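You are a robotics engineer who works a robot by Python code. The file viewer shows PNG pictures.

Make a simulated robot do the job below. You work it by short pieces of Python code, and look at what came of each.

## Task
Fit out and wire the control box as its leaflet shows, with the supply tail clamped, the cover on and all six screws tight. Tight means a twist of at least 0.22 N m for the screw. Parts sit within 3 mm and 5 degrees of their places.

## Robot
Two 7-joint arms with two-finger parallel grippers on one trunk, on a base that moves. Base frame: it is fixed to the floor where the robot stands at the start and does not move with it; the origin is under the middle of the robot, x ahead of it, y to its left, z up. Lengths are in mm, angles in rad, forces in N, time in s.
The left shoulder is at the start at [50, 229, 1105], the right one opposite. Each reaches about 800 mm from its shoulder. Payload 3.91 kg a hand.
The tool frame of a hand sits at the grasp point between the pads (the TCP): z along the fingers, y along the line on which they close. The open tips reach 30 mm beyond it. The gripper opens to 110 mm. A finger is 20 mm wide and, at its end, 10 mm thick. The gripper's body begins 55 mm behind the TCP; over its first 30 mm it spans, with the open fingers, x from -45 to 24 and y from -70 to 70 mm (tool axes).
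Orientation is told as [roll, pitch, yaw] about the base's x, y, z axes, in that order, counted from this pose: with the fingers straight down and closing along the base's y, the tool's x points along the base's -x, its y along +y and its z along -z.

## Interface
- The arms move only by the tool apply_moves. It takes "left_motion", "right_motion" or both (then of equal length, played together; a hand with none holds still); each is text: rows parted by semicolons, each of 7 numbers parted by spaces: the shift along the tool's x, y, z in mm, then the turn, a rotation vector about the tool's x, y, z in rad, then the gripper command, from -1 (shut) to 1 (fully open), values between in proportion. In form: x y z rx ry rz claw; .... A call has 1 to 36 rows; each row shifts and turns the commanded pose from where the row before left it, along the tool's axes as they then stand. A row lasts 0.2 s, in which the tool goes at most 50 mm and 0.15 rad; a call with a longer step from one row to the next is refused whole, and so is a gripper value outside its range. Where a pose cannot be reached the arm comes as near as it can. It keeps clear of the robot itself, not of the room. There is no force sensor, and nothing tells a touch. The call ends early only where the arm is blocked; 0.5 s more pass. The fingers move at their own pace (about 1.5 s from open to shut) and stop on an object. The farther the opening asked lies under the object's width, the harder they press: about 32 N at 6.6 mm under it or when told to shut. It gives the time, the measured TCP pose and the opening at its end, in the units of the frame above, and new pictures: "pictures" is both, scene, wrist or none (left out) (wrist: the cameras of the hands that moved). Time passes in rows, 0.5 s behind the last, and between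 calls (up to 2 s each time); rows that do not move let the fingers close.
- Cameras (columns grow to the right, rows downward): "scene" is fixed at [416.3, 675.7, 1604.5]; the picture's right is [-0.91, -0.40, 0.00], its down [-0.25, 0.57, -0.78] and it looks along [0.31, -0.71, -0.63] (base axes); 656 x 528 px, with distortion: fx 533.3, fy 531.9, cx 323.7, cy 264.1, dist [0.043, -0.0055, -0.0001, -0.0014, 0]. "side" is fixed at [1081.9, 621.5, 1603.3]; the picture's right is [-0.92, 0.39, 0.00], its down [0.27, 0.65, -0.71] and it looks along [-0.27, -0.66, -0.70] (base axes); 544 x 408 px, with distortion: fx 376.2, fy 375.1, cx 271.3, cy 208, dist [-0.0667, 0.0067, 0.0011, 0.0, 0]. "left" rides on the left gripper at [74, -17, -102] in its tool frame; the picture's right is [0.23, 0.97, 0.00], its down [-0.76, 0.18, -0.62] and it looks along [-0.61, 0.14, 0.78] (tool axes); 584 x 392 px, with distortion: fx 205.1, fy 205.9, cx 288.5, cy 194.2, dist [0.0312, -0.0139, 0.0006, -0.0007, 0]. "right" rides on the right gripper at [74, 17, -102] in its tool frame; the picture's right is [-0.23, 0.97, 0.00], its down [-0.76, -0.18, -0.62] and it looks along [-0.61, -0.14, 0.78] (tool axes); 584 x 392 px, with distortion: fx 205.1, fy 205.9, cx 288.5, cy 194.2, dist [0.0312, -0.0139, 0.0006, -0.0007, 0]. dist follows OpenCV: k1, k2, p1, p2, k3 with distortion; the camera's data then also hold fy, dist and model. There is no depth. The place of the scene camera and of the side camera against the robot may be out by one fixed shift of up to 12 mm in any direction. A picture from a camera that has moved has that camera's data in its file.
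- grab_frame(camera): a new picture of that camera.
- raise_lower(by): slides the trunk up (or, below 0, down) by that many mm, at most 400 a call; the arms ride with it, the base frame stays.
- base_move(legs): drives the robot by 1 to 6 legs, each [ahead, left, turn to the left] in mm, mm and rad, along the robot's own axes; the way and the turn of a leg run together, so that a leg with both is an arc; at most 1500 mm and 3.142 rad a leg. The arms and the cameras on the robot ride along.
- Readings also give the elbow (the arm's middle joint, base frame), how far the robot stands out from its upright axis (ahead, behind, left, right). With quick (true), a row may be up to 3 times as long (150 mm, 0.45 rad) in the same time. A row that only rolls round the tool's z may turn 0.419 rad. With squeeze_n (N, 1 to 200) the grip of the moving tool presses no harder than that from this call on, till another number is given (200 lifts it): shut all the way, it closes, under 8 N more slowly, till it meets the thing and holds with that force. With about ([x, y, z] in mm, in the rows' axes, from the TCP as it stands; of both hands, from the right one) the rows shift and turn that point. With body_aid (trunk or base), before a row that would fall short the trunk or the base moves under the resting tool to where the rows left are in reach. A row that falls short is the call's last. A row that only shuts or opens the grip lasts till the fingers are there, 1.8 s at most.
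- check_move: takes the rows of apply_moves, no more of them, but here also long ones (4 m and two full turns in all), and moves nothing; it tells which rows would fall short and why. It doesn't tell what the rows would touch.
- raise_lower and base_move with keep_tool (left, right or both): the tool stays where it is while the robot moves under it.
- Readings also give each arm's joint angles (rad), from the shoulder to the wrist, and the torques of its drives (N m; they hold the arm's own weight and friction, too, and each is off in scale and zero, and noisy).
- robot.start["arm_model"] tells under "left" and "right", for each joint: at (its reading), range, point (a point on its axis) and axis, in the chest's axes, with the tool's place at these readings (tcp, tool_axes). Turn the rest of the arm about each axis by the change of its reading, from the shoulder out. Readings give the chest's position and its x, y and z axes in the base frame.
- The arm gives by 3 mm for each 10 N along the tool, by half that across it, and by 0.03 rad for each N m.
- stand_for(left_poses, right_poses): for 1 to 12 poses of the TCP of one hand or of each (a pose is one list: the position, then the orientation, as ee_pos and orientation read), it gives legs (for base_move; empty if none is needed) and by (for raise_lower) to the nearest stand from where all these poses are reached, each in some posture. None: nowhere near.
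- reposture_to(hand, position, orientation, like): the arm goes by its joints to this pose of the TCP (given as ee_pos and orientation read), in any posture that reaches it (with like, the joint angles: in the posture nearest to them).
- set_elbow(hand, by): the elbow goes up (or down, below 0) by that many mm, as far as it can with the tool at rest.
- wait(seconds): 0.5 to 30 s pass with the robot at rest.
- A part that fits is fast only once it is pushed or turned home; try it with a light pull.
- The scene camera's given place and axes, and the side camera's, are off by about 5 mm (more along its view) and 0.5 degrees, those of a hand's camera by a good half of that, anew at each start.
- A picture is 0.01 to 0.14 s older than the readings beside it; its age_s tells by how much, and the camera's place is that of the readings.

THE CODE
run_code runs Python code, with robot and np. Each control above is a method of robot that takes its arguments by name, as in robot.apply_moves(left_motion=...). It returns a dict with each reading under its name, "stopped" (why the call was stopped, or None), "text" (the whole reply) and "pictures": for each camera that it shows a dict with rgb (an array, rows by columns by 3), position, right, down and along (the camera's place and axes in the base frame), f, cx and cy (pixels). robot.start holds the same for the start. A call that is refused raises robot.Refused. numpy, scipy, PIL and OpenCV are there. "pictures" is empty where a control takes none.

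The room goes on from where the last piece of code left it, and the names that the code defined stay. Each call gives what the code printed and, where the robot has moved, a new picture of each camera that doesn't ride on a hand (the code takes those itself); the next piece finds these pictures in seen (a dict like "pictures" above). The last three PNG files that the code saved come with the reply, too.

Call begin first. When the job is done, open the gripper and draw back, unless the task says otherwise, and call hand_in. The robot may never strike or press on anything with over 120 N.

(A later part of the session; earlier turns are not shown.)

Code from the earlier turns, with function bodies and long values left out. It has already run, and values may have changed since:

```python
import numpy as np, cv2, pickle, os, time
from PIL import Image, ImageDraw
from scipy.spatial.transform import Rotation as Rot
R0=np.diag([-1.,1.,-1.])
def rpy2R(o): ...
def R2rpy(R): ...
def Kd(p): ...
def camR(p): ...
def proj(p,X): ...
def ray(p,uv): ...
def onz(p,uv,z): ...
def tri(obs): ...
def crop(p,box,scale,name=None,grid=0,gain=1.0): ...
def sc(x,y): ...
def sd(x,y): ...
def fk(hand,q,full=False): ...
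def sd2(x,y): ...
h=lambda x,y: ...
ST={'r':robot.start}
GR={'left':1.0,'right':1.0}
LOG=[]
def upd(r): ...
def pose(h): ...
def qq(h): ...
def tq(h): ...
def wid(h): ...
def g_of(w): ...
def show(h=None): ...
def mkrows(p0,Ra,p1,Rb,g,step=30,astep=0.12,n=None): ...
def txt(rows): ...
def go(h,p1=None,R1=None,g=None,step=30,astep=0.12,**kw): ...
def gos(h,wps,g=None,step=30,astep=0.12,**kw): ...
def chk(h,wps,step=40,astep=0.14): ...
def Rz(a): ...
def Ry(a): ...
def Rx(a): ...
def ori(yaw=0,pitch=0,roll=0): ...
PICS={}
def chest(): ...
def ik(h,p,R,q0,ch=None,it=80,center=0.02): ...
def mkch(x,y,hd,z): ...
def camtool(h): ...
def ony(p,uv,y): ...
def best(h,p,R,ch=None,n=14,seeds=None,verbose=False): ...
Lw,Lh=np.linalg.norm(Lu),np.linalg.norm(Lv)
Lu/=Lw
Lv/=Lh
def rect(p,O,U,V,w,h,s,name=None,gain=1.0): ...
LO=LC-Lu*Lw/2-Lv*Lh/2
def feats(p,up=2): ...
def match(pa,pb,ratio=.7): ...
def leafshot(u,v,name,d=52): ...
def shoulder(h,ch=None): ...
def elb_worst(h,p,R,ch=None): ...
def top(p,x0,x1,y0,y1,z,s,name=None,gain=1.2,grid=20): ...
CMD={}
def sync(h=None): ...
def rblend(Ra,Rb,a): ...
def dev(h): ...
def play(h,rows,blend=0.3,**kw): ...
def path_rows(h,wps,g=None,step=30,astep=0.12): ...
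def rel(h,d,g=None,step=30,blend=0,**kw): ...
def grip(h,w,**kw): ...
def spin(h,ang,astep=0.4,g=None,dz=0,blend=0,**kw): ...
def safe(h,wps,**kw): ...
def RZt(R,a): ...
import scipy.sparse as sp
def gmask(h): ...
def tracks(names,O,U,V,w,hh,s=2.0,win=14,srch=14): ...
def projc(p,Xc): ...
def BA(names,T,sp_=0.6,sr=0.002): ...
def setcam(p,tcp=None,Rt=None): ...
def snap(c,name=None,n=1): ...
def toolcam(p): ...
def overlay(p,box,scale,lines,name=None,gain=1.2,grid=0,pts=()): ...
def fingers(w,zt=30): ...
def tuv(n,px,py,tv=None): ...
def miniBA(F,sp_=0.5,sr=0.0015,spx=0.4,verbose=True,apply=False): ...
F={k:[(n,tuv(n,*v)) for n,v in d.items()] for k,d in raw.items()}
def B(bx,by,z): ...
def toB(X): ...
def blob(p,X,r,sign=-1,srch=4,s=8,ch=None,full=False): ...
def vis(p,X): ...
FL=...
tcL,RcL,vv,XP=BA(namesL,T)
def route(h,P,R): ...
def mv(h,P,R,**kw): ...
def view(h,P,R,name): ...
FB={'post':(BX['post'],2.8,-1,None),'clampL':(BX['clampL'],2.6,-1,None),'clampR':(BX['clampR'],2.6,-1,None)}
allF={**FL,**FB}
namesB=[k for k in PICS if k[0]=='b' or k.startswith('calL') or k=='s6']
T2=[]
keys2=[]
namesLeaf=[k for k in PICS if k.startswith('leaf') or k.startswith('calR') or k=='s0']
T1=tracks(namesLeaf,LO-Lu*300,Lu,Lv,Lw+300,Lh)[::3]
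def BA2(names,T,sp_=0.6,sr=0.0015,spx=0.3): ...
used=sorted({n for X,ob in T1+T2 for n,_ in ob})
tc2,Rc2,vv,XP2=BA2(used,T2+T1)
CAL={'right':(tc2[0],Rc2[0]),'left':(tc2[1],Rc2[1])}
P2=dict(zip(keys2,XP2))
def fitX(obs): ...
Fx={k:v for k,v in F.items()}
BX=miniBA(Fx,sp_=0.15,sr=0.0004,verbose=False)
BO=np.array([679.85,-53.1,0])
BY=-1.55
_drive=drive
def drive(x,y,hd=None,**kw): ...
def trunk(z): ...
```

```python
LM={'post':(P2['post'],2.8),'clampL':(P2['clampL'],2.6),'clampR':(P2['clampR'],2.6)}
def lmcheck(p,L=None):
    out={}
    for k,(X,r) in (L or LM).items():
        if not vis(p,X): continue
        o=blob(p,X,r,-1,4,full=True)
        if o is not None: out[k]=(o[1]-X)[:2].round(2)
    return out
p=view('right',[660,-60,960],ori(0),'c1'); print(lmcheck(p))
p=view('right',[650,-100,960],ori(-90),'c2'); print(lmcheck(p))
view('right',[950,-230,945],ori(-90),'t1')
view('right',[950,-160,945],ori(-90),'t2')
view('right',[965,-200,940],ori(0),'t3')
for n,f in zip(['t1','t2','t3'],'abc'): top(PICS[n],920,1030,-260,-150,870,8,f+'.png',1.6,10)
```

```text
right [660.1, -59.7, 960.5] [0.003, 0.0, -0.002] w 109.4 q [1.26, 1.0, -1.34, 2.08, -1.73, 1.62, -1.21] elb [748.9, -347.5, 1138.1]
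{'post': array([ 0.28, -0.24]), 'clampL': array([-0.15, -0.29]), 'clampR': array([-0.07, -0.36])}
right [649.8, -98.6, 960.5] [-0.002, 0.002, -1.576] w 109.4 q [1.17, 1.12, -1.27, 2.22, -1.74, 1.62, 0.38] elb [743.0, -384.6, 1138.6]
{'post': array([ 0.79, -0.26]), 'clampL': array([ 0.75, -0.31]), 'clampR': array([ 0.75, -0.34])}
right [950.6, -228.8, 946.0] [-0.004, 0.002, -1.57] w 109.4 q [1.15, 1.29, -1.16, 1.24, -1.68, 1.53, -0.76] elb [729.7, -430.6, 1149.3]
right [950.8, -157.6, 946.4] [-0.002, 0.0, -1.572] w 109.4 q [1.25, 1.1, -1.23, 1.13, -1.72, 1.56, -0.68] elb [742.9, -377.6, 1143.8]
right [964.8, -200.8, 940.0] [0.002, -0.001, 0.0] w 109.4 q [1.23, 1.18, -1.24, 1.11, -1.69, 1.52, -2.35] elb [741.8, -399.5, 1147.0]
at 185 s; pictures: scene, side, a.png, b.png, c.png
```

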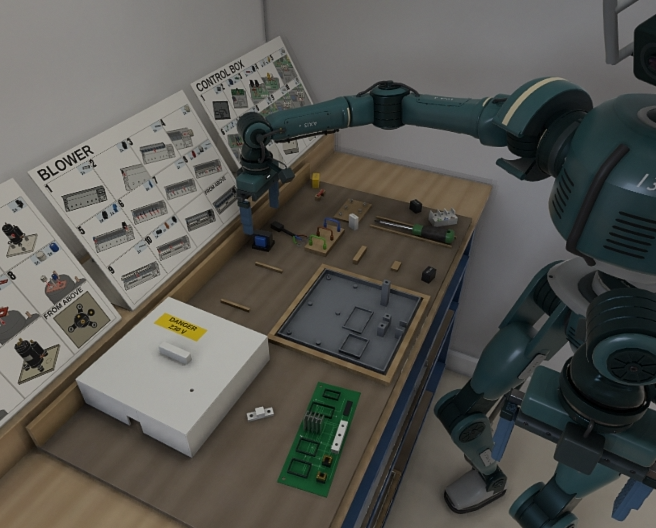

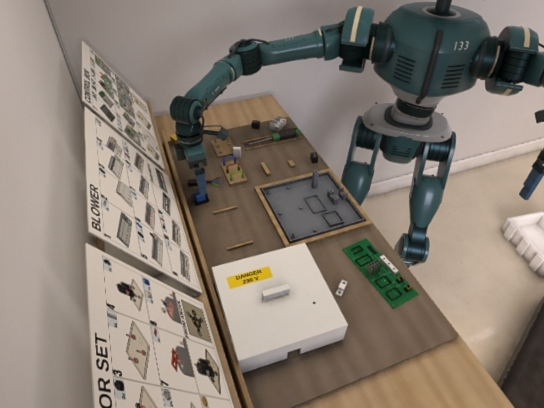

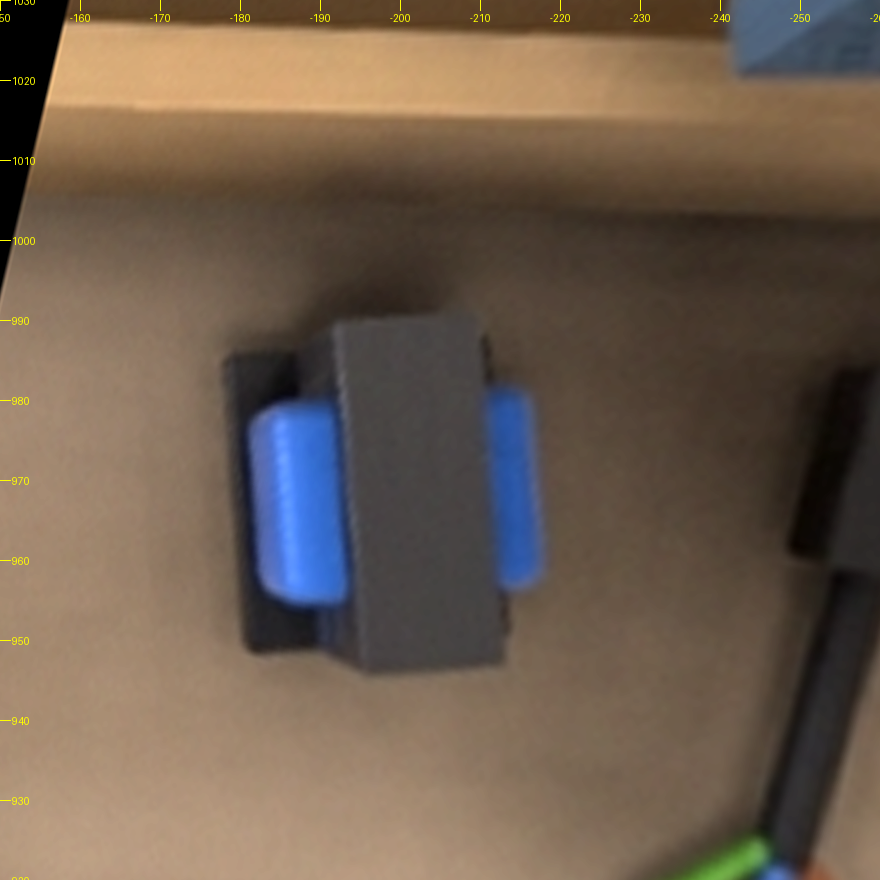

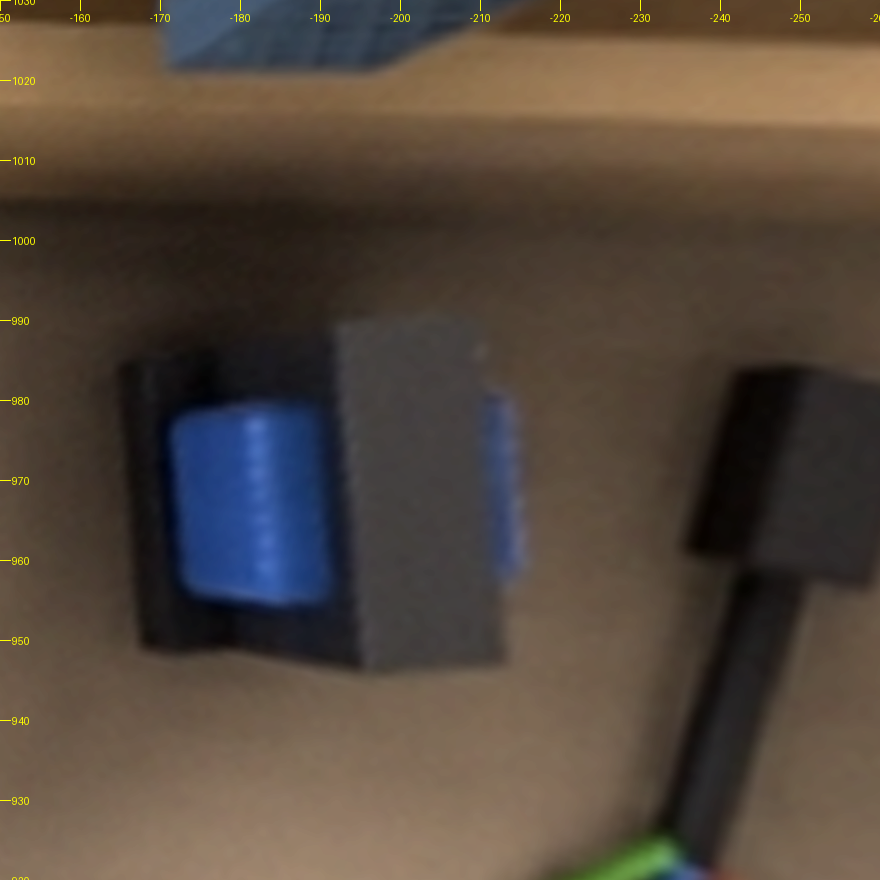

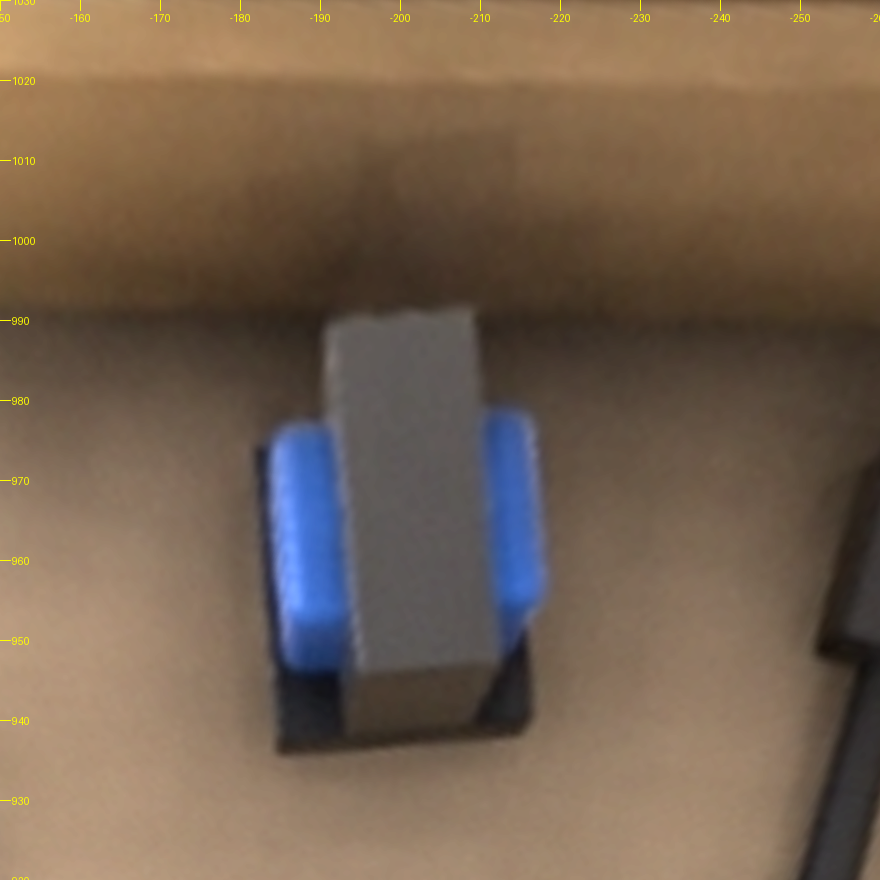

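```python
def boxw(c,size,yaw,z0,z1):
    c=np.array([c[0],c[1],0.]); a,b=size[0]/2,size[1]/2
    P=np.array([[a,b,0],[a,-b,0],[-a,-b,0],[-a,b,0],[a,b,0]])@Rz(yaw).T+c
    L=[P+[0,0,z0],P+[0,0,z1]]+[np.array([p+[0,0,z0],p+[0,0,z1]]) for p in P[:4]]
    return L
def zoom(p,X,half,scale,lines=(),name=None,gain=1.4,pts=()):
    u,v=proj(p,X)[0]; hw,hh=(half,half) if np.isscalar(half) else half
    box=(int(u-hw),int(v-hh),int(u-hw)+2*hw,int(v-hh)+2*hh)
    return overlay(p,box,scale,lines,name,gain,0,pts)
def tile(ims,name,cols=None):
    ims=[np.array(i) for i in ims]; cols=cols or len(ims)
    H=max(i.shape[0] for i in ims);W=max(i.shape[1] for i in ims)
    ims=[np.pad(i,((0,H-i.shape[0]+4),(0,W-i.shape[1]+4),(0,0))) for i in ims]
    while len(ims)%cols: ims.append(ims[0]*0)
    Image.fromarray(np.vstack([np.hstack(ims[i:i+cols]) for i in range(0,len(ims),cols)])).save(name)
tr=lambda c,yaw,z: boxw(c,(44,38),yaw,z,z+4)+boxw(c,(44,18),yaw,z+4,z+38)
tile([zoom(PICS[n],[968.6,-202.2,850],45,6,tr((968.6,-202.2),4.3,832.5),gain=1.8) for n in['t1','t2','t3']],'a.png')
tile([zoom(PICS[n],B(-35,70,842),40,7,[]) for n in['c1','bR1','bR3']],'b.png')
grip('right',58)
mv('right',[968.6,-202.2,915],ori(-85.7)); p=snap('right','t4'); show('right')
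zoom(p,[968.6,-202.2,860],(80,60),6,tr((968.6,-202.2),4.3,832.5),'c.png',1.8);
```

```text
right [967.6, -201.8, 915.1] [-0.002, 0.003, -1.493] w 58.0 q [1.15, 1.15, -1.19, 1.07, -1.71, 1.48, -0.88] elb [741.1, -393.7, 1133.0]
at 189 s; pictures: scene, side, a.png, b.png, c.png
```

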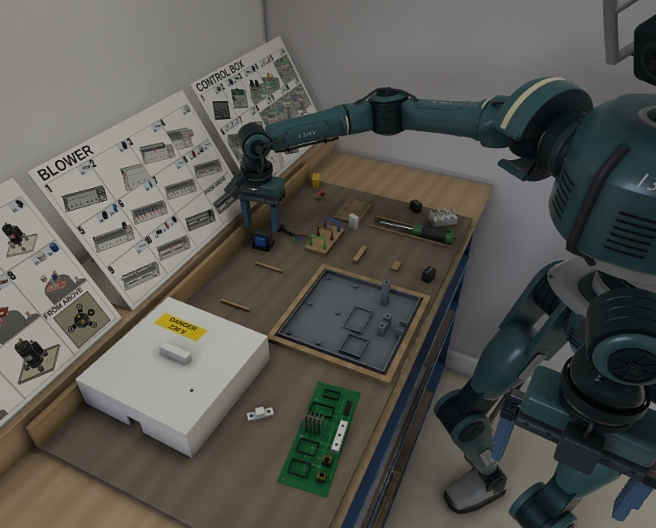

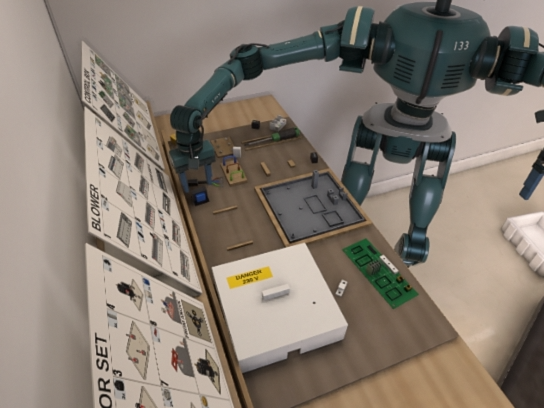

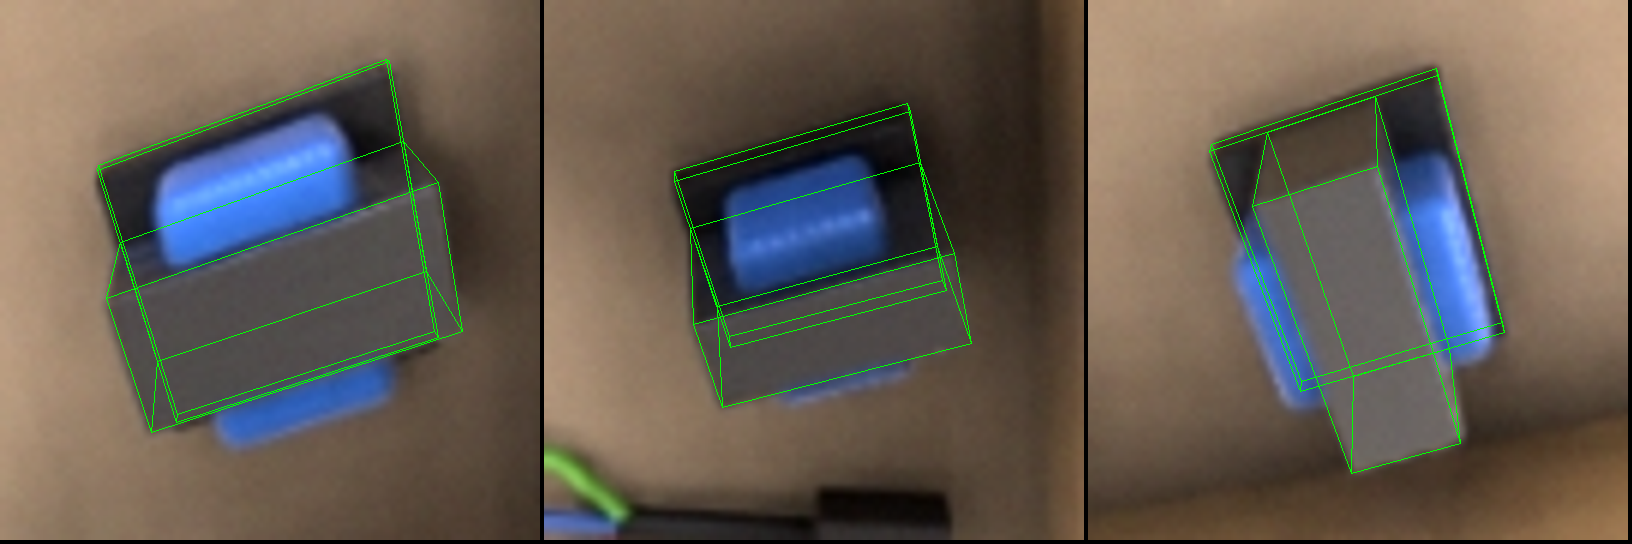

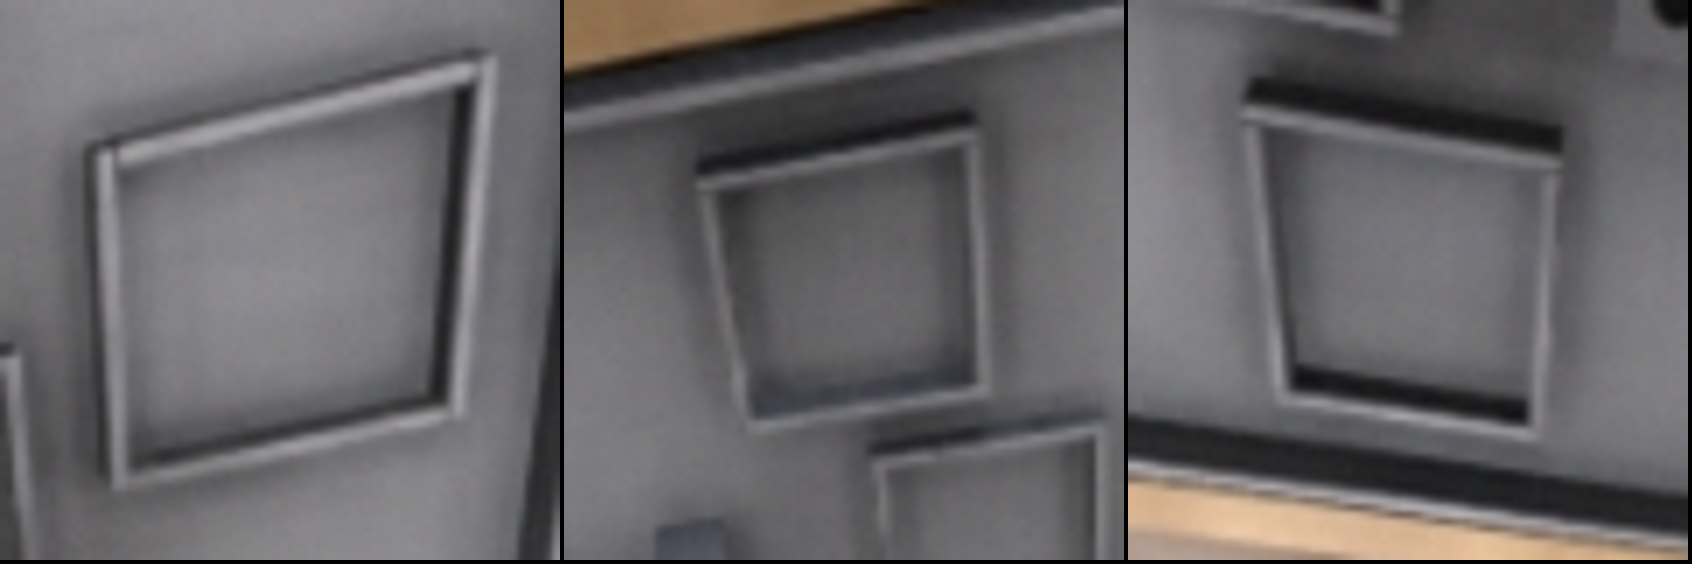

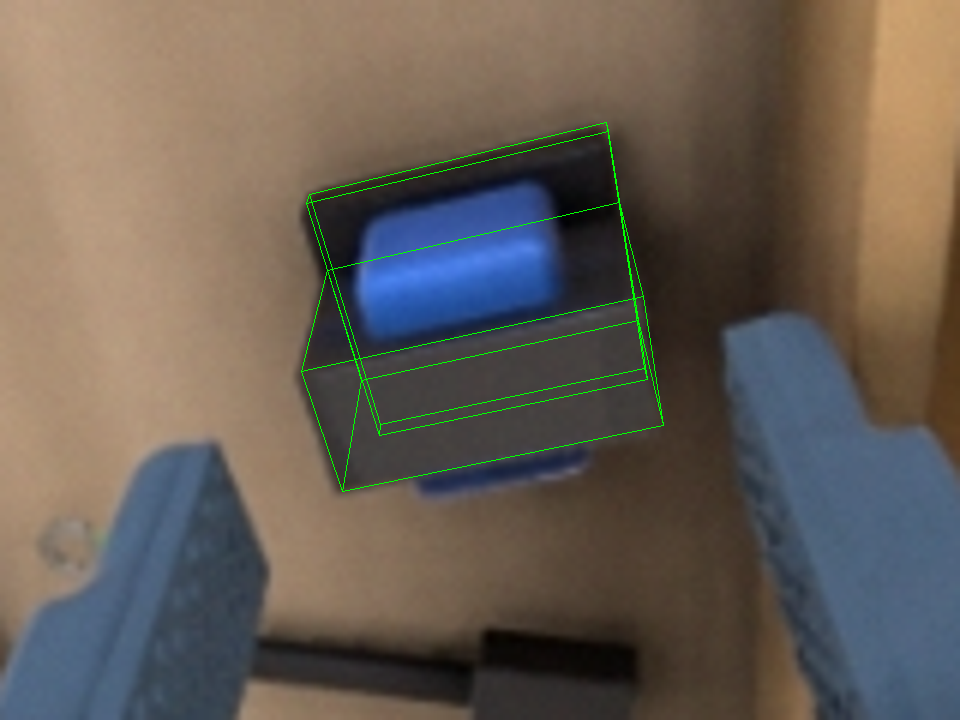

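```python
grip('right',52)
go('right',[968.5,-202.3,881],ori(-85.7),step=10); show('right')
p=snap('right','t5')
grip('right',0); show('right'); print(dev('right'))
p2=snap('right','t6'); ZP=p2['tcp'][2]
rel('right',[0,0,70],step=12); show('right'); p3=snap('right','t7')
def inhand(p,lines): # lines in tool frame
    return [L@p['Rt'].T+p['tcp'] for L in lines]
def totool(p,lines): return [(L-p['tcp'])@p['Rt'] for L in lines]
W=tr((968.6,-202.2),4.3,832.5); Wt=totool(p2,W)
tile([zoom(p,[968.6,-202.2,860],(60,55),5,W,gain=1.8),zoom(p2,[968.6,-202.2,860],(60,55),5,W,gain=1.8),zoom(p3,p3['tcp']-[0,0,21],(60,55),5,inhand(p3,Wt),gain=1.8)],'a.png')
print(p2['Rt'].T@(np.array([968.6,-202.2,832.5])-p2['tcp']))
```

```text
right [966.0, -201.7, 880.8] [0.003, -0.002, -1.494] w 51.8 q [1.09, 1.13, -1.21, 1.03, -1.71, 1.4, -0.88] elb [737.9, -391.1, 1123.3]
right [966.2, -201.8, 880.9] [0.001, 0.0, -1.494] w 43.2 q [1.09, 1.13, -1.2, 1.03, -1.71, 1.4, -0.89] elb [740.0, -390.2, 1121.5]
(array([-1.55010466,  0.32014448, -0.03999911]), array([ 0.03536395, -0.00262449,  0.07037575]))
right [967.5, -202.4, 950.6] [0.001, 0.0, -1.494] w 43.2 q [1.26, 1.18, -1.24, 1.1, -1.69, 1.55, -0.86] elb [742.0, -400.0, 1145.2]
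[-0.3480898   1.55580077 48.42161392]
at 194 s; pictures: scene, side, a.png
```

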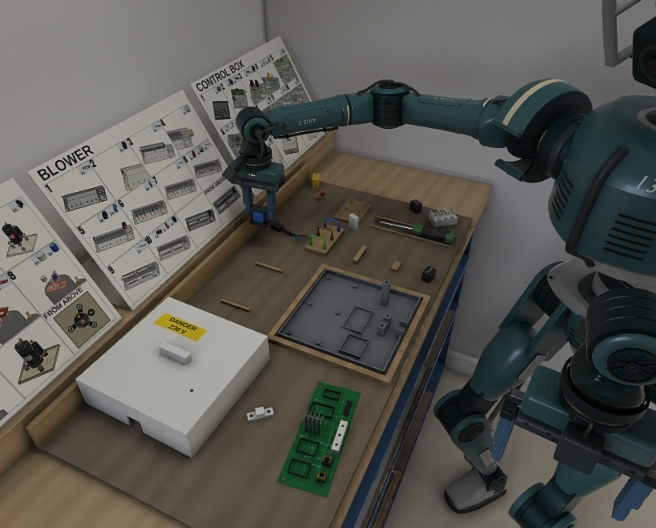

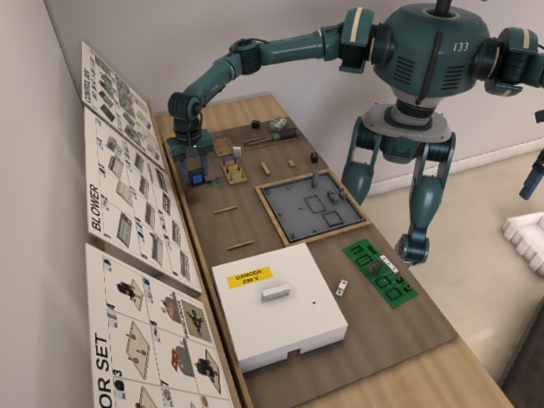

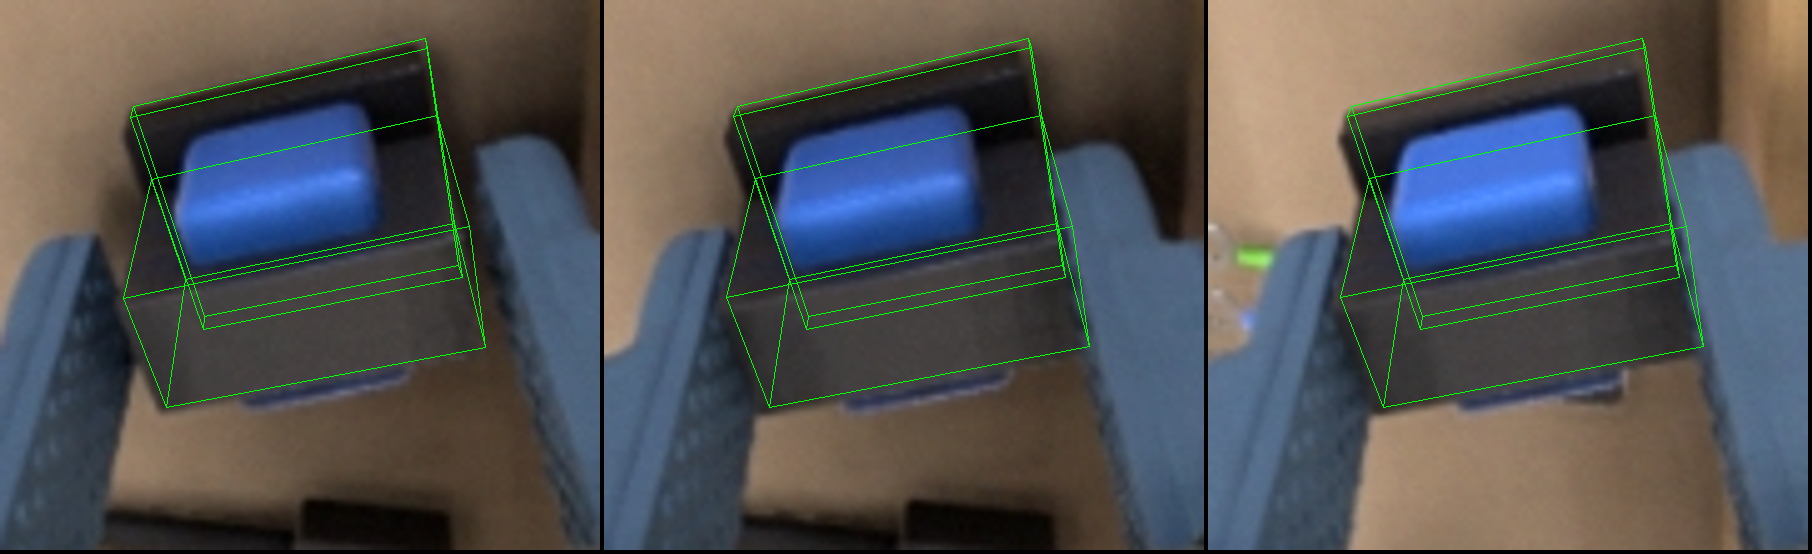

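```python
lib6=r'''
from scipy.ndimage import map_coordinates
RAW={};HIST={}
def sync(h=None):
    for k in ([h] if h else ['left','right']):
        CMD[k]=list(pose(k)); RAW[k]=list(pose(k)); HIST[k]=[(RAW[k][0].copy(),RAW[k][1].copy())+pose(k)+(1.0,)]
def refilter(h):
    H=HIST[h][-40:]; c=RAW[h][0]; A=[];b=[]
    for i,(p,R,pm,Rm,w) in enumerate(H):
        d=p-c; sk=np.array([[0,d[2],-d[1]],[-d[2],0,d[0]],[d[1],-d[0],0]])
        A.append(np.c_[np.eye(3),sk]*w/0.8); b.append((pm-p)*w/0.8)
        A.append(np.c_[np.zeros((3,3)),np.eye(3)]*w/0.003); b.append(Rot.from_matrix(Rm@R.T).as_rotvec()*w/0.003)
    x=np.linalg.lstsq(np.vstack(A),np.concatenate(b),rcond=None)[0]
    CMD[h]=[c+x[:3],Rot.from_rotvec(x[3:]).as_matrix()@RAW[h][1]]
def play(h,rows,blend=1,**kw):
    r=None
    for i in range(0,len(rows),36):
        part=[[float('%.5f'%v) for v in row] for row in rows[i:i+36]]
        r=upd(robot.apply_moves(**{h+'_motion':txt(part)},**kw))
        for D in (CMD,RAW):
            p,R=D[h]
            for row in part:
                p=p+R@np.array(row[:3]); R=R@Rot.from_rotvec(row[3:6]).as_matrix()
            D[h]=[p,R]
        GR[h]=part[-1][6]
        LOG.append(dict(h=h,cmd=tuple(x.copy() for x in CMD[h]),raw=tuple(x.copy() for x in RAW[h]),meas=pose(h),q=qq(h),tq=tq(h),chest=chest(),t=r['t'],w=wid(h),stopped=r.get('stopped'),blend=blend))
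        if r.get('stopped'): sync(h); return r
    d,a=dev(h)
    if blend:
        if np.linalg.norm(d)>3.5 or np.linalg.norm(a)>1.0: print('!! dev',h,d.round(1),a.round(2))
        if np.linalg.norm(d)>5 or np.linalg.norm(a)>2: sync(h)
        else: HIST[h].append((RAW[h][0].copy(),RAW[h][1].copy())+pose(h)+(1.0,)); refilter(h)
    return r
def snap(c,name=None,n=1,use='cmd'):
    r=robot.grab_frame(camera=c); p=dict(r['pictures'][c]); p['cam']=c
    if n>1:
        a=[p['rgb'].astype(float)]+[robot.grab_frame(camera=c)['pictures'][c]['rgb'].astype(float) for _ in range(n-1)]
        p['rgb']=np.clip(np.mean(a,0)+.5,0,255).astype(np.uint8)
    if c in('left','right'):
        pm,Rm=pose(c); p['meas']=(pm,Rm); p['cmd']=(CMD[c][0].copy(),CMD[c][1].copy()); p['raw']=(p['position'].copy(),camR(p))
        d,a=dev(c)
        if use=='cmd' and np.linalg.norm(d)<3 and np.linalg.norm(a)<0.8: p['tcp'],p['Rt']=CMD[c][0]+0.2*d,rblend(CMD[c][1],Rm,.25)
        else: p['tcp'],p['Rt']=pm,Rm
        p['q']=qq(c); p['w']=wid(c); setcam(p)
    if name: PICS[name]=p; pickle.dump(p,open('pk/'+name+'.pk','wb'))
    return p
# ---- box models: list of (lo,hi) in the object's frame
def bx(cx,cy,sx,sy,z0,z1): return (np.array([cx-sx/2,cy-sy/2,z0],float),np.array([cx+sx/2,cy+sy/2,z1],float))
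def hits(O,P,lo,hi,eps=0.12):
    lo=lo+eps;hi=hi-eps; D=P-O
    with np.errstate(divide='ignore',invalid='ignore'):
        t1=(lo-O)/D;t2=(hi-O)/D
    tn=np.nanmax(np.minimum(t1,t2),1);tf=np.nanmin(np.maximum(t1,t2),1)
    return (tn<tf)&(tn<1)&(tf>0)
def handboxes(w):
    L=[bx(-10.5,0,69,140,-140,-55)]
    for s in(1,-1): L+=[bx(0,s*(w/2+5.5),21.5,12,-60,30.7),bx(0,s*(w/2+8.5),21.5,18,-60,10)]
    return L
def samples(model,ds=1.2):
    P=[];T=[]
    for lo,hi in model:
        for a in range(3):
            b,c=[k for k in range(3) if k!=a]; n=int((hi[a]-lo[a])/ds)
            if n<2: continue
            for u in(lo[b],hi[b]):
                for v in(lo[c],hi[c]):
                    X=np.zeros((n,3)); X[:,a]=lo[a]+(np.arange(n)+.5)*(hi[a]-lo[a])/n; X[:,b]=u;X[:,c]=v
                    P.append(X); T.append(np.tile(np.eye(3)[a],(n,1)))
    return np.vstack(P),np.vstack(T)
def visible(p,model,t,R,P,occ=(),hand=True):
    O=R.T@(p['position']-t); ok=np.ones(len(P),bool)
    for lo,hi in list(model)+list(occ): ok&=~hits(O,P,lo,hi)
    W=P@R.T+t
    if hand and p['cam'] in CAL:
        Pt=(W-p['tcp'])@p['Rt'] if not p.get('istool') else W
        for lo,hi in handboxes(p['w']): ok&=~hits(CAL[p['cam']][0],Pt,lo,hi)
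    uv=proj(p,W); H,Wd=p['rgb'].shape[:2]
    ok&=(uv[:,0]>5)&(uv[:,0]<Wd-6)&(uv[:,1]>4)&(uv[:,1]<H-6)&(((W-p['position'])@p['along'])>5)
    return ok
def toolcam(p):
    q=dict(p); q['tcp']=np.zeros(3); q['Rt']=np.eye(3); return setcam(q)
def fit(pics,model,t,R,dof='xyc',occ=(),rng=(3,2,1.5,1.2),PT=None,prior=None,verbose=True,keep=None):
    """dof: x y z (object axes) and a b c (turns about them)"""
    if isinstance(pics,dict): pics=[pics]
    t=np.array(t,float); R=R.copy(); P,T=PT if PT is not None else samples(model); sel=['xyzabc'.index(c) for c in dof]
    if keep is not None: m=keep(P); P,T=P[m],T[m]
    IM=[np.log(p['rgb'].astype(np.float32)+25) for p in pics]
    for rg in rng:
        Js=[];es=[];ws=[]
        for p,im in zip(pics,IM):
            ok=visible(p,model,t,R,P,occ); Pv=P[ok]
            if not len(Pv): continue
            uv=proj(p,Pv@R.T+t); tg=proj(p,(Pv+.3*T[ok])@R.T+t)-uv; L=np.linalg.norm(tg,axis=1); tg/=L[:,None]+1e-9; nr=np.c_[-tg[:,1],tg[:,0]]
            s=np.arange(-rg-.5,rg+.51,.25); prof=0
            for k in(-1,0,1):
                Q=uv[:,None]+s[None,:,None]*nr[:,None]+k*tg[:,None]
                prof=prof+np.stack([map_coordinates(im[:,:,c],[Q[...,1],Q[...,0]],order=1,mode='nearest') for c in range(3)],-1)/3
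            g=np.linalg.norm(prof[:,4:]-prof[:,:-4],axis=2); s=s[2:-2]
            k=(g*np.exp(-.5*(s/(1.3*rg))**2)).argmax(1); gm=g[np.arange(len(g)),k]
            wg=np.clip(g-.6*gm[:,None],0,None)*(np.abs(s[None]-s[k][:,None])<1.01); e=(wg*s).sum(1)/(wg.sum(1)+1e-9)
            w=np.clip(gm/.12,0,1)**2*(np.abs(s[k])<rg-.1)*np.clip(L/.3/.6,0,1)
            J=[]
            for i in sel:
                d=np.eye(3)[i%3]; dP=np.tile(d,(len(Pv),1)) if i<3 else np.cross(d,Pv)/30
                J.append(((proj(p,(Pv+.1*dP)@R.T+t)-uv)*nr).sum(1)/.1)
            Js.append(np.array(J).T);es.append(e);ws.append(w)
        J=np.vstack(Js);e=np.concatenate(es);w0=np.concatenate(ws); x=np.zeros(len(sel))
        for it in range(8):
            w=w0/(1+((e-J@x)/(0.4 if it>2 else 1.5))**2); H=J.T@(J*w[:,None])+.3*np.eye(len(sel)); x=np.linalg.solve(H,J.T@(w*e))
        d=np.zeros(6);d[sel]=x; t=t+R@d[:3]; R=R@Rot.from_rotvec(d[3:]/30).as_matrix()
    if verbose: print('fit t',t.round(2),'n',round(float(w.sum())),'/',len(w),'res',np.sqrt((w*(e-J@x)**2).sum()/w.sum()).round(2))
    return t,R
def yawof(R): return float(np.degrees(np.arctan2(R[1,0],R[0,0])))
def draw(p,items,X,half,scale,gain=1.5,name=None,pts=(),lines=()):
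    hw,hh=(half,half) if np.isscalar(half) else half; u,v=proj(p,X)[0]
    box=(int(u-hw),int(v-hh),int(u-hw)+2*hw,int(v-hh)+2*hh)
    im=overlay(p,box,scale,lines,None,gain,0,pts); d=ImageDraw.Draw(im)
    for it,col in zip(items,[(0,255,0),(255,0,255),(255,255,0),(0,255,255),(255,80,0)]*3):
        model,t,R=it[:3]; P,_=samples(model,0.8) if len(it)<4 else it[3]; ok=visible(p,model,np.array(t,float),R,P)
        for a,b in (proj(p,P[ok]@R.T+t)-box[:2]+.5)*scale: d.rectangle([a-.5,b-.5,a+.5,b+.5],fill=col)
    if name: im.save(name)
    return im
'''
exec(lib6)
sync(); CMD['right'][0]=np.array([968.3,-202.3,950.9]); CMD['right'][1]=ori(-85.7); RAW['right']=[x.copy() for x in CMD['right']]; HIST['right']=[tuple(RAW['right'])+tuple(CMD['right'])+(1.5,)]
# object frames: x forward as in the box, z up, origin under the middle
M_tr=[bx(0,0,38,44,0,4),bx(0,0,18,44,4,38)]; O_tr=[bx(0,0,34,26,7,31)]
t,R=fit([PICS[n] for n in['t1','t2','t3']],M_tr,[968.6,-202.2,832.5],Rz(-85.7),'xyzc',O_tr); print(yawof(R))
pt=toolcam(p3); ti,Ri=fit(pt,M_tr,[-0.5,0,48.4],R0.T,'xyc',O_tr); print(yawof(R0@Ri))
ti2,Ri2=fit(pt,M_tr,ti,Ri,'xyzabc',O_tr); print(np.degrees(Rot.from_matrix(R0@Ri2).as_rotvec()))
draw(pt,[(M_tr,ti,Ri)],[0,0,30],(60,55),7,1.8,'a.png');
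```

```text
fit t [ 968.2  -202.2   832.53] n 446 / 907 res 0.32
-85.44317855251444
fit t [-1.46  0.14 48.4 ] n 92 / 193 res 0.33
0.397037371918566
fit t [-0.58  0.27 46.99] n 116 / 202 res 0.22
[0.70601248 0.15513044 0.66586866]
at 194 s; pictures: a.png
```

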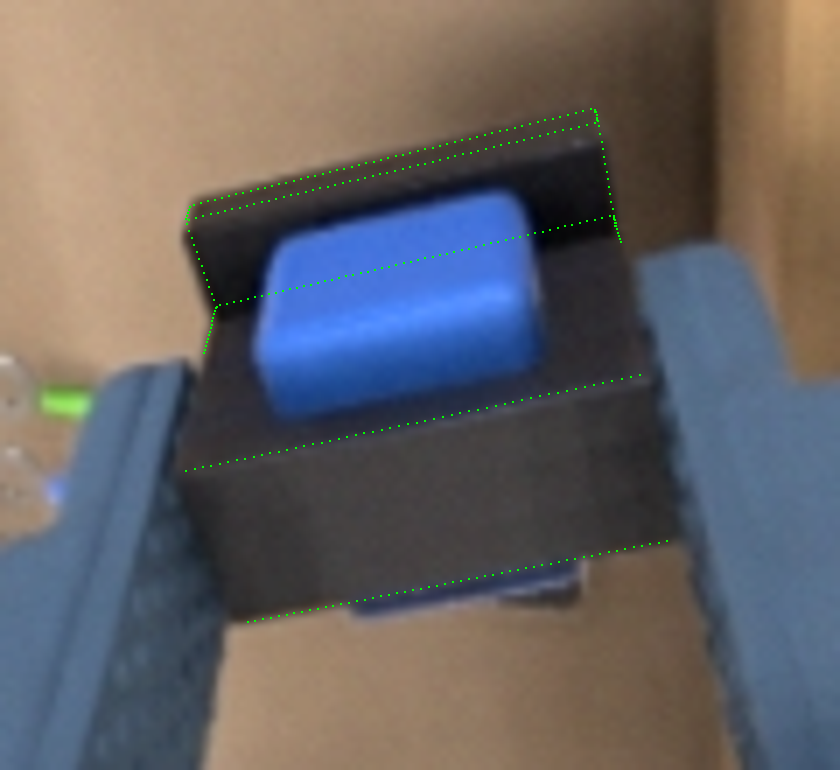

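```python
def frame(cx,cy,sx,sy,th,z0,z1): # centre-line sizes
    return [bx(cx+sx/2,cy,th,sy+th,z0,z1),bx(cx-sx/2,cy,th,sy+th,z0,z1),bx(cx,cy+sy/2,sx-th+.4,th,z0,z1),bx(cx,cy-sy/2,sx-th+.4,th,z0,z1)]
ZF=835.5
PARTS={'trf':frame(-35,70,41,47.2,2.6,ZF,843.6),'tbf':frame(-14,0,39.1,65.1,2.6,ZF,841.5),
 'cpL':[bx(-70,15,14,14,ZF,860.6)],'cpR':[bx(-70,-15,14,14,ZF,860.6)],'post':[bx(-45,-70,13.5,13.5,ZF,897.4)],
 'rim':frame(0,0,218.6,218.6,3,ZF,848.5),'crL':[bx(-104,12.2,14,3,ZF,861.3)],'crR':[bx(-104,-12.2,14,3,ZF,861.3)]}
VB=[PICS[n] for n in ['b2','b3','b4','b6','b7','bR3','bR0']]
allb=sum(PARTS.values(),[])
for k,m in PARTS.items():
    t,R=fit(VB,m,BO,Rz(BY),'xyz',occ=[b for kk in PARTS if kk!=k for b in PARTS[kk]],verbose=False,keep=lambda P:P[:,2]>ZF+.3); print(k,toB(t).round(2))
M_base=allb
draw(PICS['c1'],[(M_base,BO,Rz(BY))],B(-50,0,845),(170,70),4.6,name='a.png')
M_tr=[bx(0,0,38,44,0,9),bx(0,0,18,44,9,38)]
ti,Ri=fit(pt,M_tr,[-1,0,48.4],R0.T,'xyc',O_tr); print(yawof(R0@Ri))
def tcp_for(Xo,Ro,ti,Ri):
    R=Ro@Ri.T; return np.array(Xo,float)-R@ti,R
mv('right',[800,-100,985],ori(-40)); 
P,R=tcp_for(B(-35,70,870),Rz(BY),ti,Ri); mv('right',P+[0,0,50],R); mv('right',P,R); show('right')
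p=snap('right','t8'); print(lmcheck(p))
tb,Rb=fit(p,M_base,BO,Rz(BY),'xyc',keep=lambda P:P[:,2]>ZF+.3,occ=[(lo+[-35,70,870],hi+[-35,70,870]) for lo,hi in M_tr]); print((tb-BO).round(2),yawof(Rb))
draw(p,[(M_base,tb,Rb),(M_tr,p['tcp']+p['Rt']@ti,p['Rt']@Ri)],B(-35,40,850),(130,70),5.5,name='b.png');
```

```text
trf [ 0.17 -0.21  0.39]
tbf [ 0.09 -0.15  0.64]
cpL [ 0.06 -0.19 -0.19]
cpR [-0.07 -0.16 -0.24]
post [-0.04 -0.48 -0.  ]
rim [-0.07 -0.32  0.17]
crL [-0.01 -0.2   1.05]
crR [-0.06  0.03  1.01]
fit t [-1.53  0.17 48.4 ] n 115 / 194 res 0.31
-0.017786977043611346
right [644.7, 17.4, 918.4] [-0.005, -0.002, -0.029] w 43.2 q [1.22, 0.73, -1.37, 1.83, -1.83, 1.61, -1.16] elb [736.8, -265.4, 1102.7]
{'post': array([1.55, 0.39]), 'clampL': array([ 1.26, -0.21]), 'clampR': array([ 1.38, -0.02])}
fit t [681.04 -53.09   0.  ] n 1082 / 1727 res 0.24
[1.19 0.01 0.  ] -1.4660811962838882
at 198 s; pictures: scene, side, a.png, b.png
```

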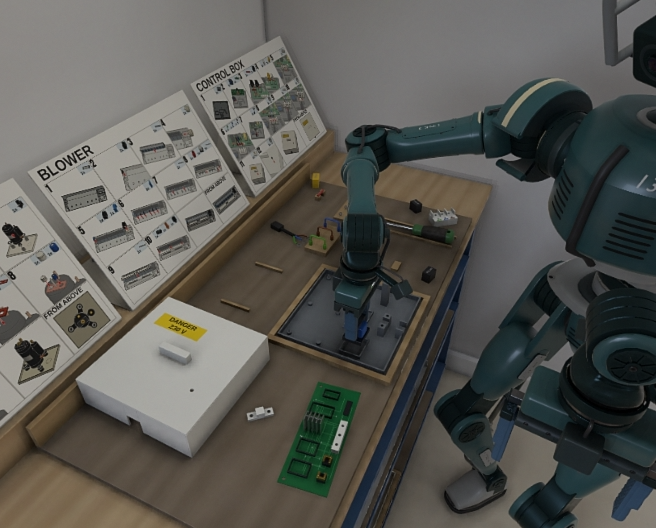

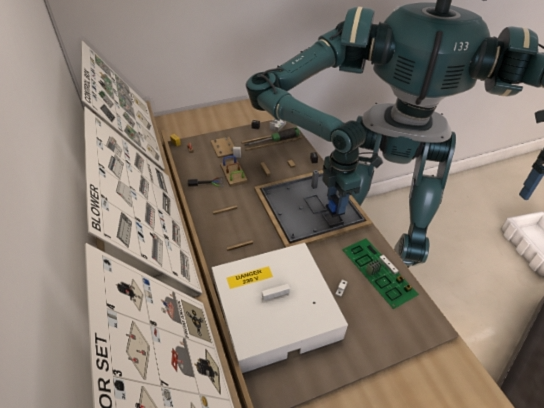

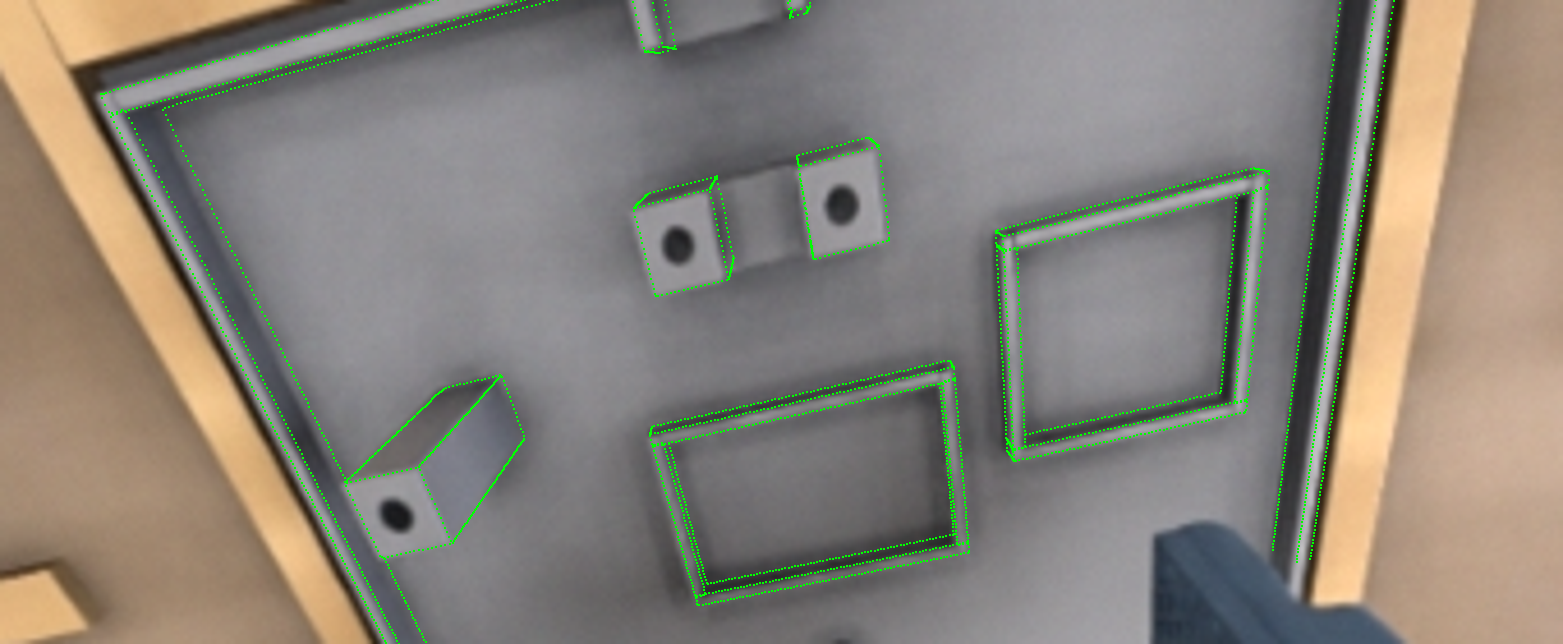

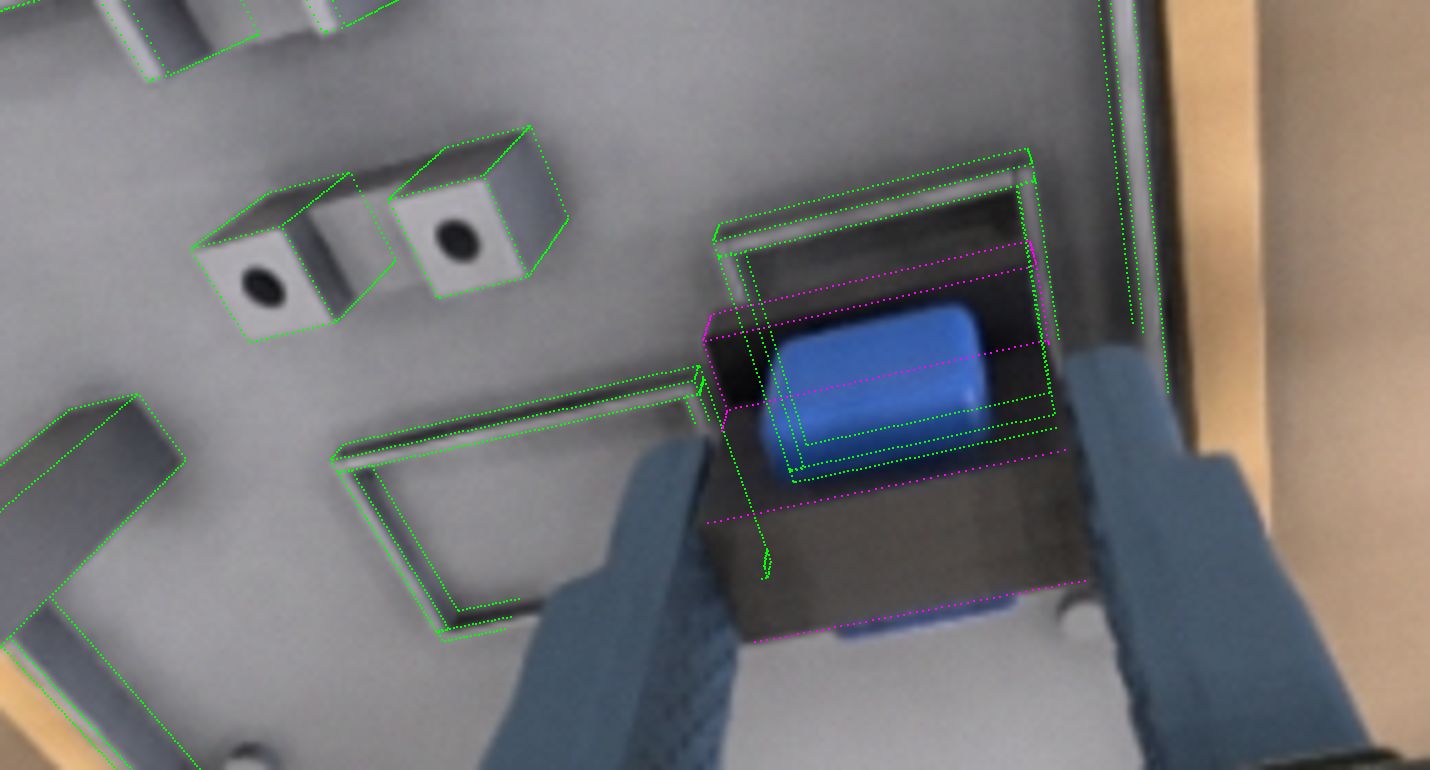

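```python
BO=BO+Rz(BY)@np.array([0.05,-0.2,0])
PARTS['trf']=frame(-34.9,70,41,47.2,2.6,ZF,844);PARTS['tbf']=frame(-14,0,39.1,65.1,2.6,ZF,842.1);PARTS['crL']=[bx(-104,12.2,14,3,ZF,862.3)];PARTS['crR']=[bx(-104,-12.2,14,3,ZF,862.3)]; PARTS['post']=[bx(-45,-70.2,13.5,13.5,ZF,897.4)]
M_base=sum(PARTS.values(),[]); OCC=[]
def aabb(model,t,R):
    out=[]
    for lo,hi in model:
        C=np.array([[a,b,c] for a in(lo[0],hi[0]) for b in(lo[1],hi[1]) for c in(lo[2],hi[2])])@R.T+t
        out.append((C.min(0)-.8,C.max(0)+.8))
    return out
def loc(p,held=None,dof='xyzc',verbose=True,model=None):
    """pose of the box as this picture sees it; held=(model,ti,Ri)"""
    occ=list(OCC)
    if held is not None:
        m,ti,Ri=held; occ+=aabb(m,toB(p['tcp']+p['Rt']@ti),Rz(BY).T@p['Rt']@Ri)
    z0=np.array([0,0,845.]); M=[(lo-z0,hi-z0) for lo,hi in (model or M_base)]; occ=[(lo-z0,hi-z0) for lo,hi in occ]
    t,R=fit(p,M,BO+z0,Rz(BY),dof,occ=occ,keep=lambda P:P[:,2]>ZF+.3-845,verbose=False); t=t-R@z0
    if verbose: print('box seen off by',(t+R@z0-BO-z0).round(2),'turn',np.degrees(Rot.from_matrix(R@Rz(BY).T).as_rotvec()).round(2))
    return t,R
def inbox(p,tb,Rb,ti,Ri,verbose=True):
    X=Rb.T@(p['tcp']+p['Rt']@ti-tb); R=Rb.T@p['Rt']@Ri
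    if verbose: print('part in box',X.round(2),'rot',np.degrees(Rot.from_matrix(R).as_rotvec()).round(2))
    return X,R
for dof in('xyc','xyzc','xyzabc'):
    tb,Rb=loc(p,(M_tr+O_tr,ti,Ri),dof); inbox(p,tb,Rb,ti,Ri)
rel('right',[0.8,0,-23],step=8); show('right'); p=snap('right','t9')
for dof in('xyc','xyzc','xyzabc'):
    tb,Rb=loc(p,(M_tr+O_tr,ti,Ri),dof); inbox(p,tb,Rb,ti,Ri)
draw(p,[(M_base,tb,Rb),(M_tr,p['tcp']+p['Rt']@ti,p['Rt']@Ri)],B(-45,70,850),(60,45),10,2.0,name='b.png');zoom(p,B(-45,70,850),(60,45),10,[],'a.png',2.0);
```

```text
box seen off by [1.13 0.26 0.  ] turn [0.  0.  0.1]
part in box [-36.19  69.77 869.91] rot [-0.11 -0.03 -0.14]
box seen off by [ 1.14  0.23 -0.11] turn [0.  0.  0.1]
part in box [-36.2   69.79 870.02] rot [-0.11 -0.03 -0.14]
box seen off by [ 1.1   0.19 -0.29] turn [0.16 0.29 0.09]
part in box [-36.31  69.89 869.82] rot [-0.26 -0.33 -0.12]
right [646.7, 18.8, 894.3] [-0.005, -0.002, -0.027] w 43.2 q [1.18, 0.72, -1.39, 1.8, -1.87, 1.56, -1.18] elb [732.0, -267.9, 1096.0]
box seen off by [ 0.37 -0.32  0.  ] turn [0.   0.   0.12]
part in box [-34.39  70.68 846.69] rot [-0.11 -0.03 -0.13]
box seen off by [ 0.35 -0.15  0.48] turn [0.   0.   0.12]
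part in box [-34.37  70.51 846.2 ] rot [-0.11 -0.03 -0.13]
box seen off by [ 0.33 -0.2   0.38] turn [0.11 0.2  0.11]
part in box [-34.37  70.55 846.06] rot [-0.21 -0.24 -0.11]
at 199 s; pictures: scene, side, b.png, a.png
```

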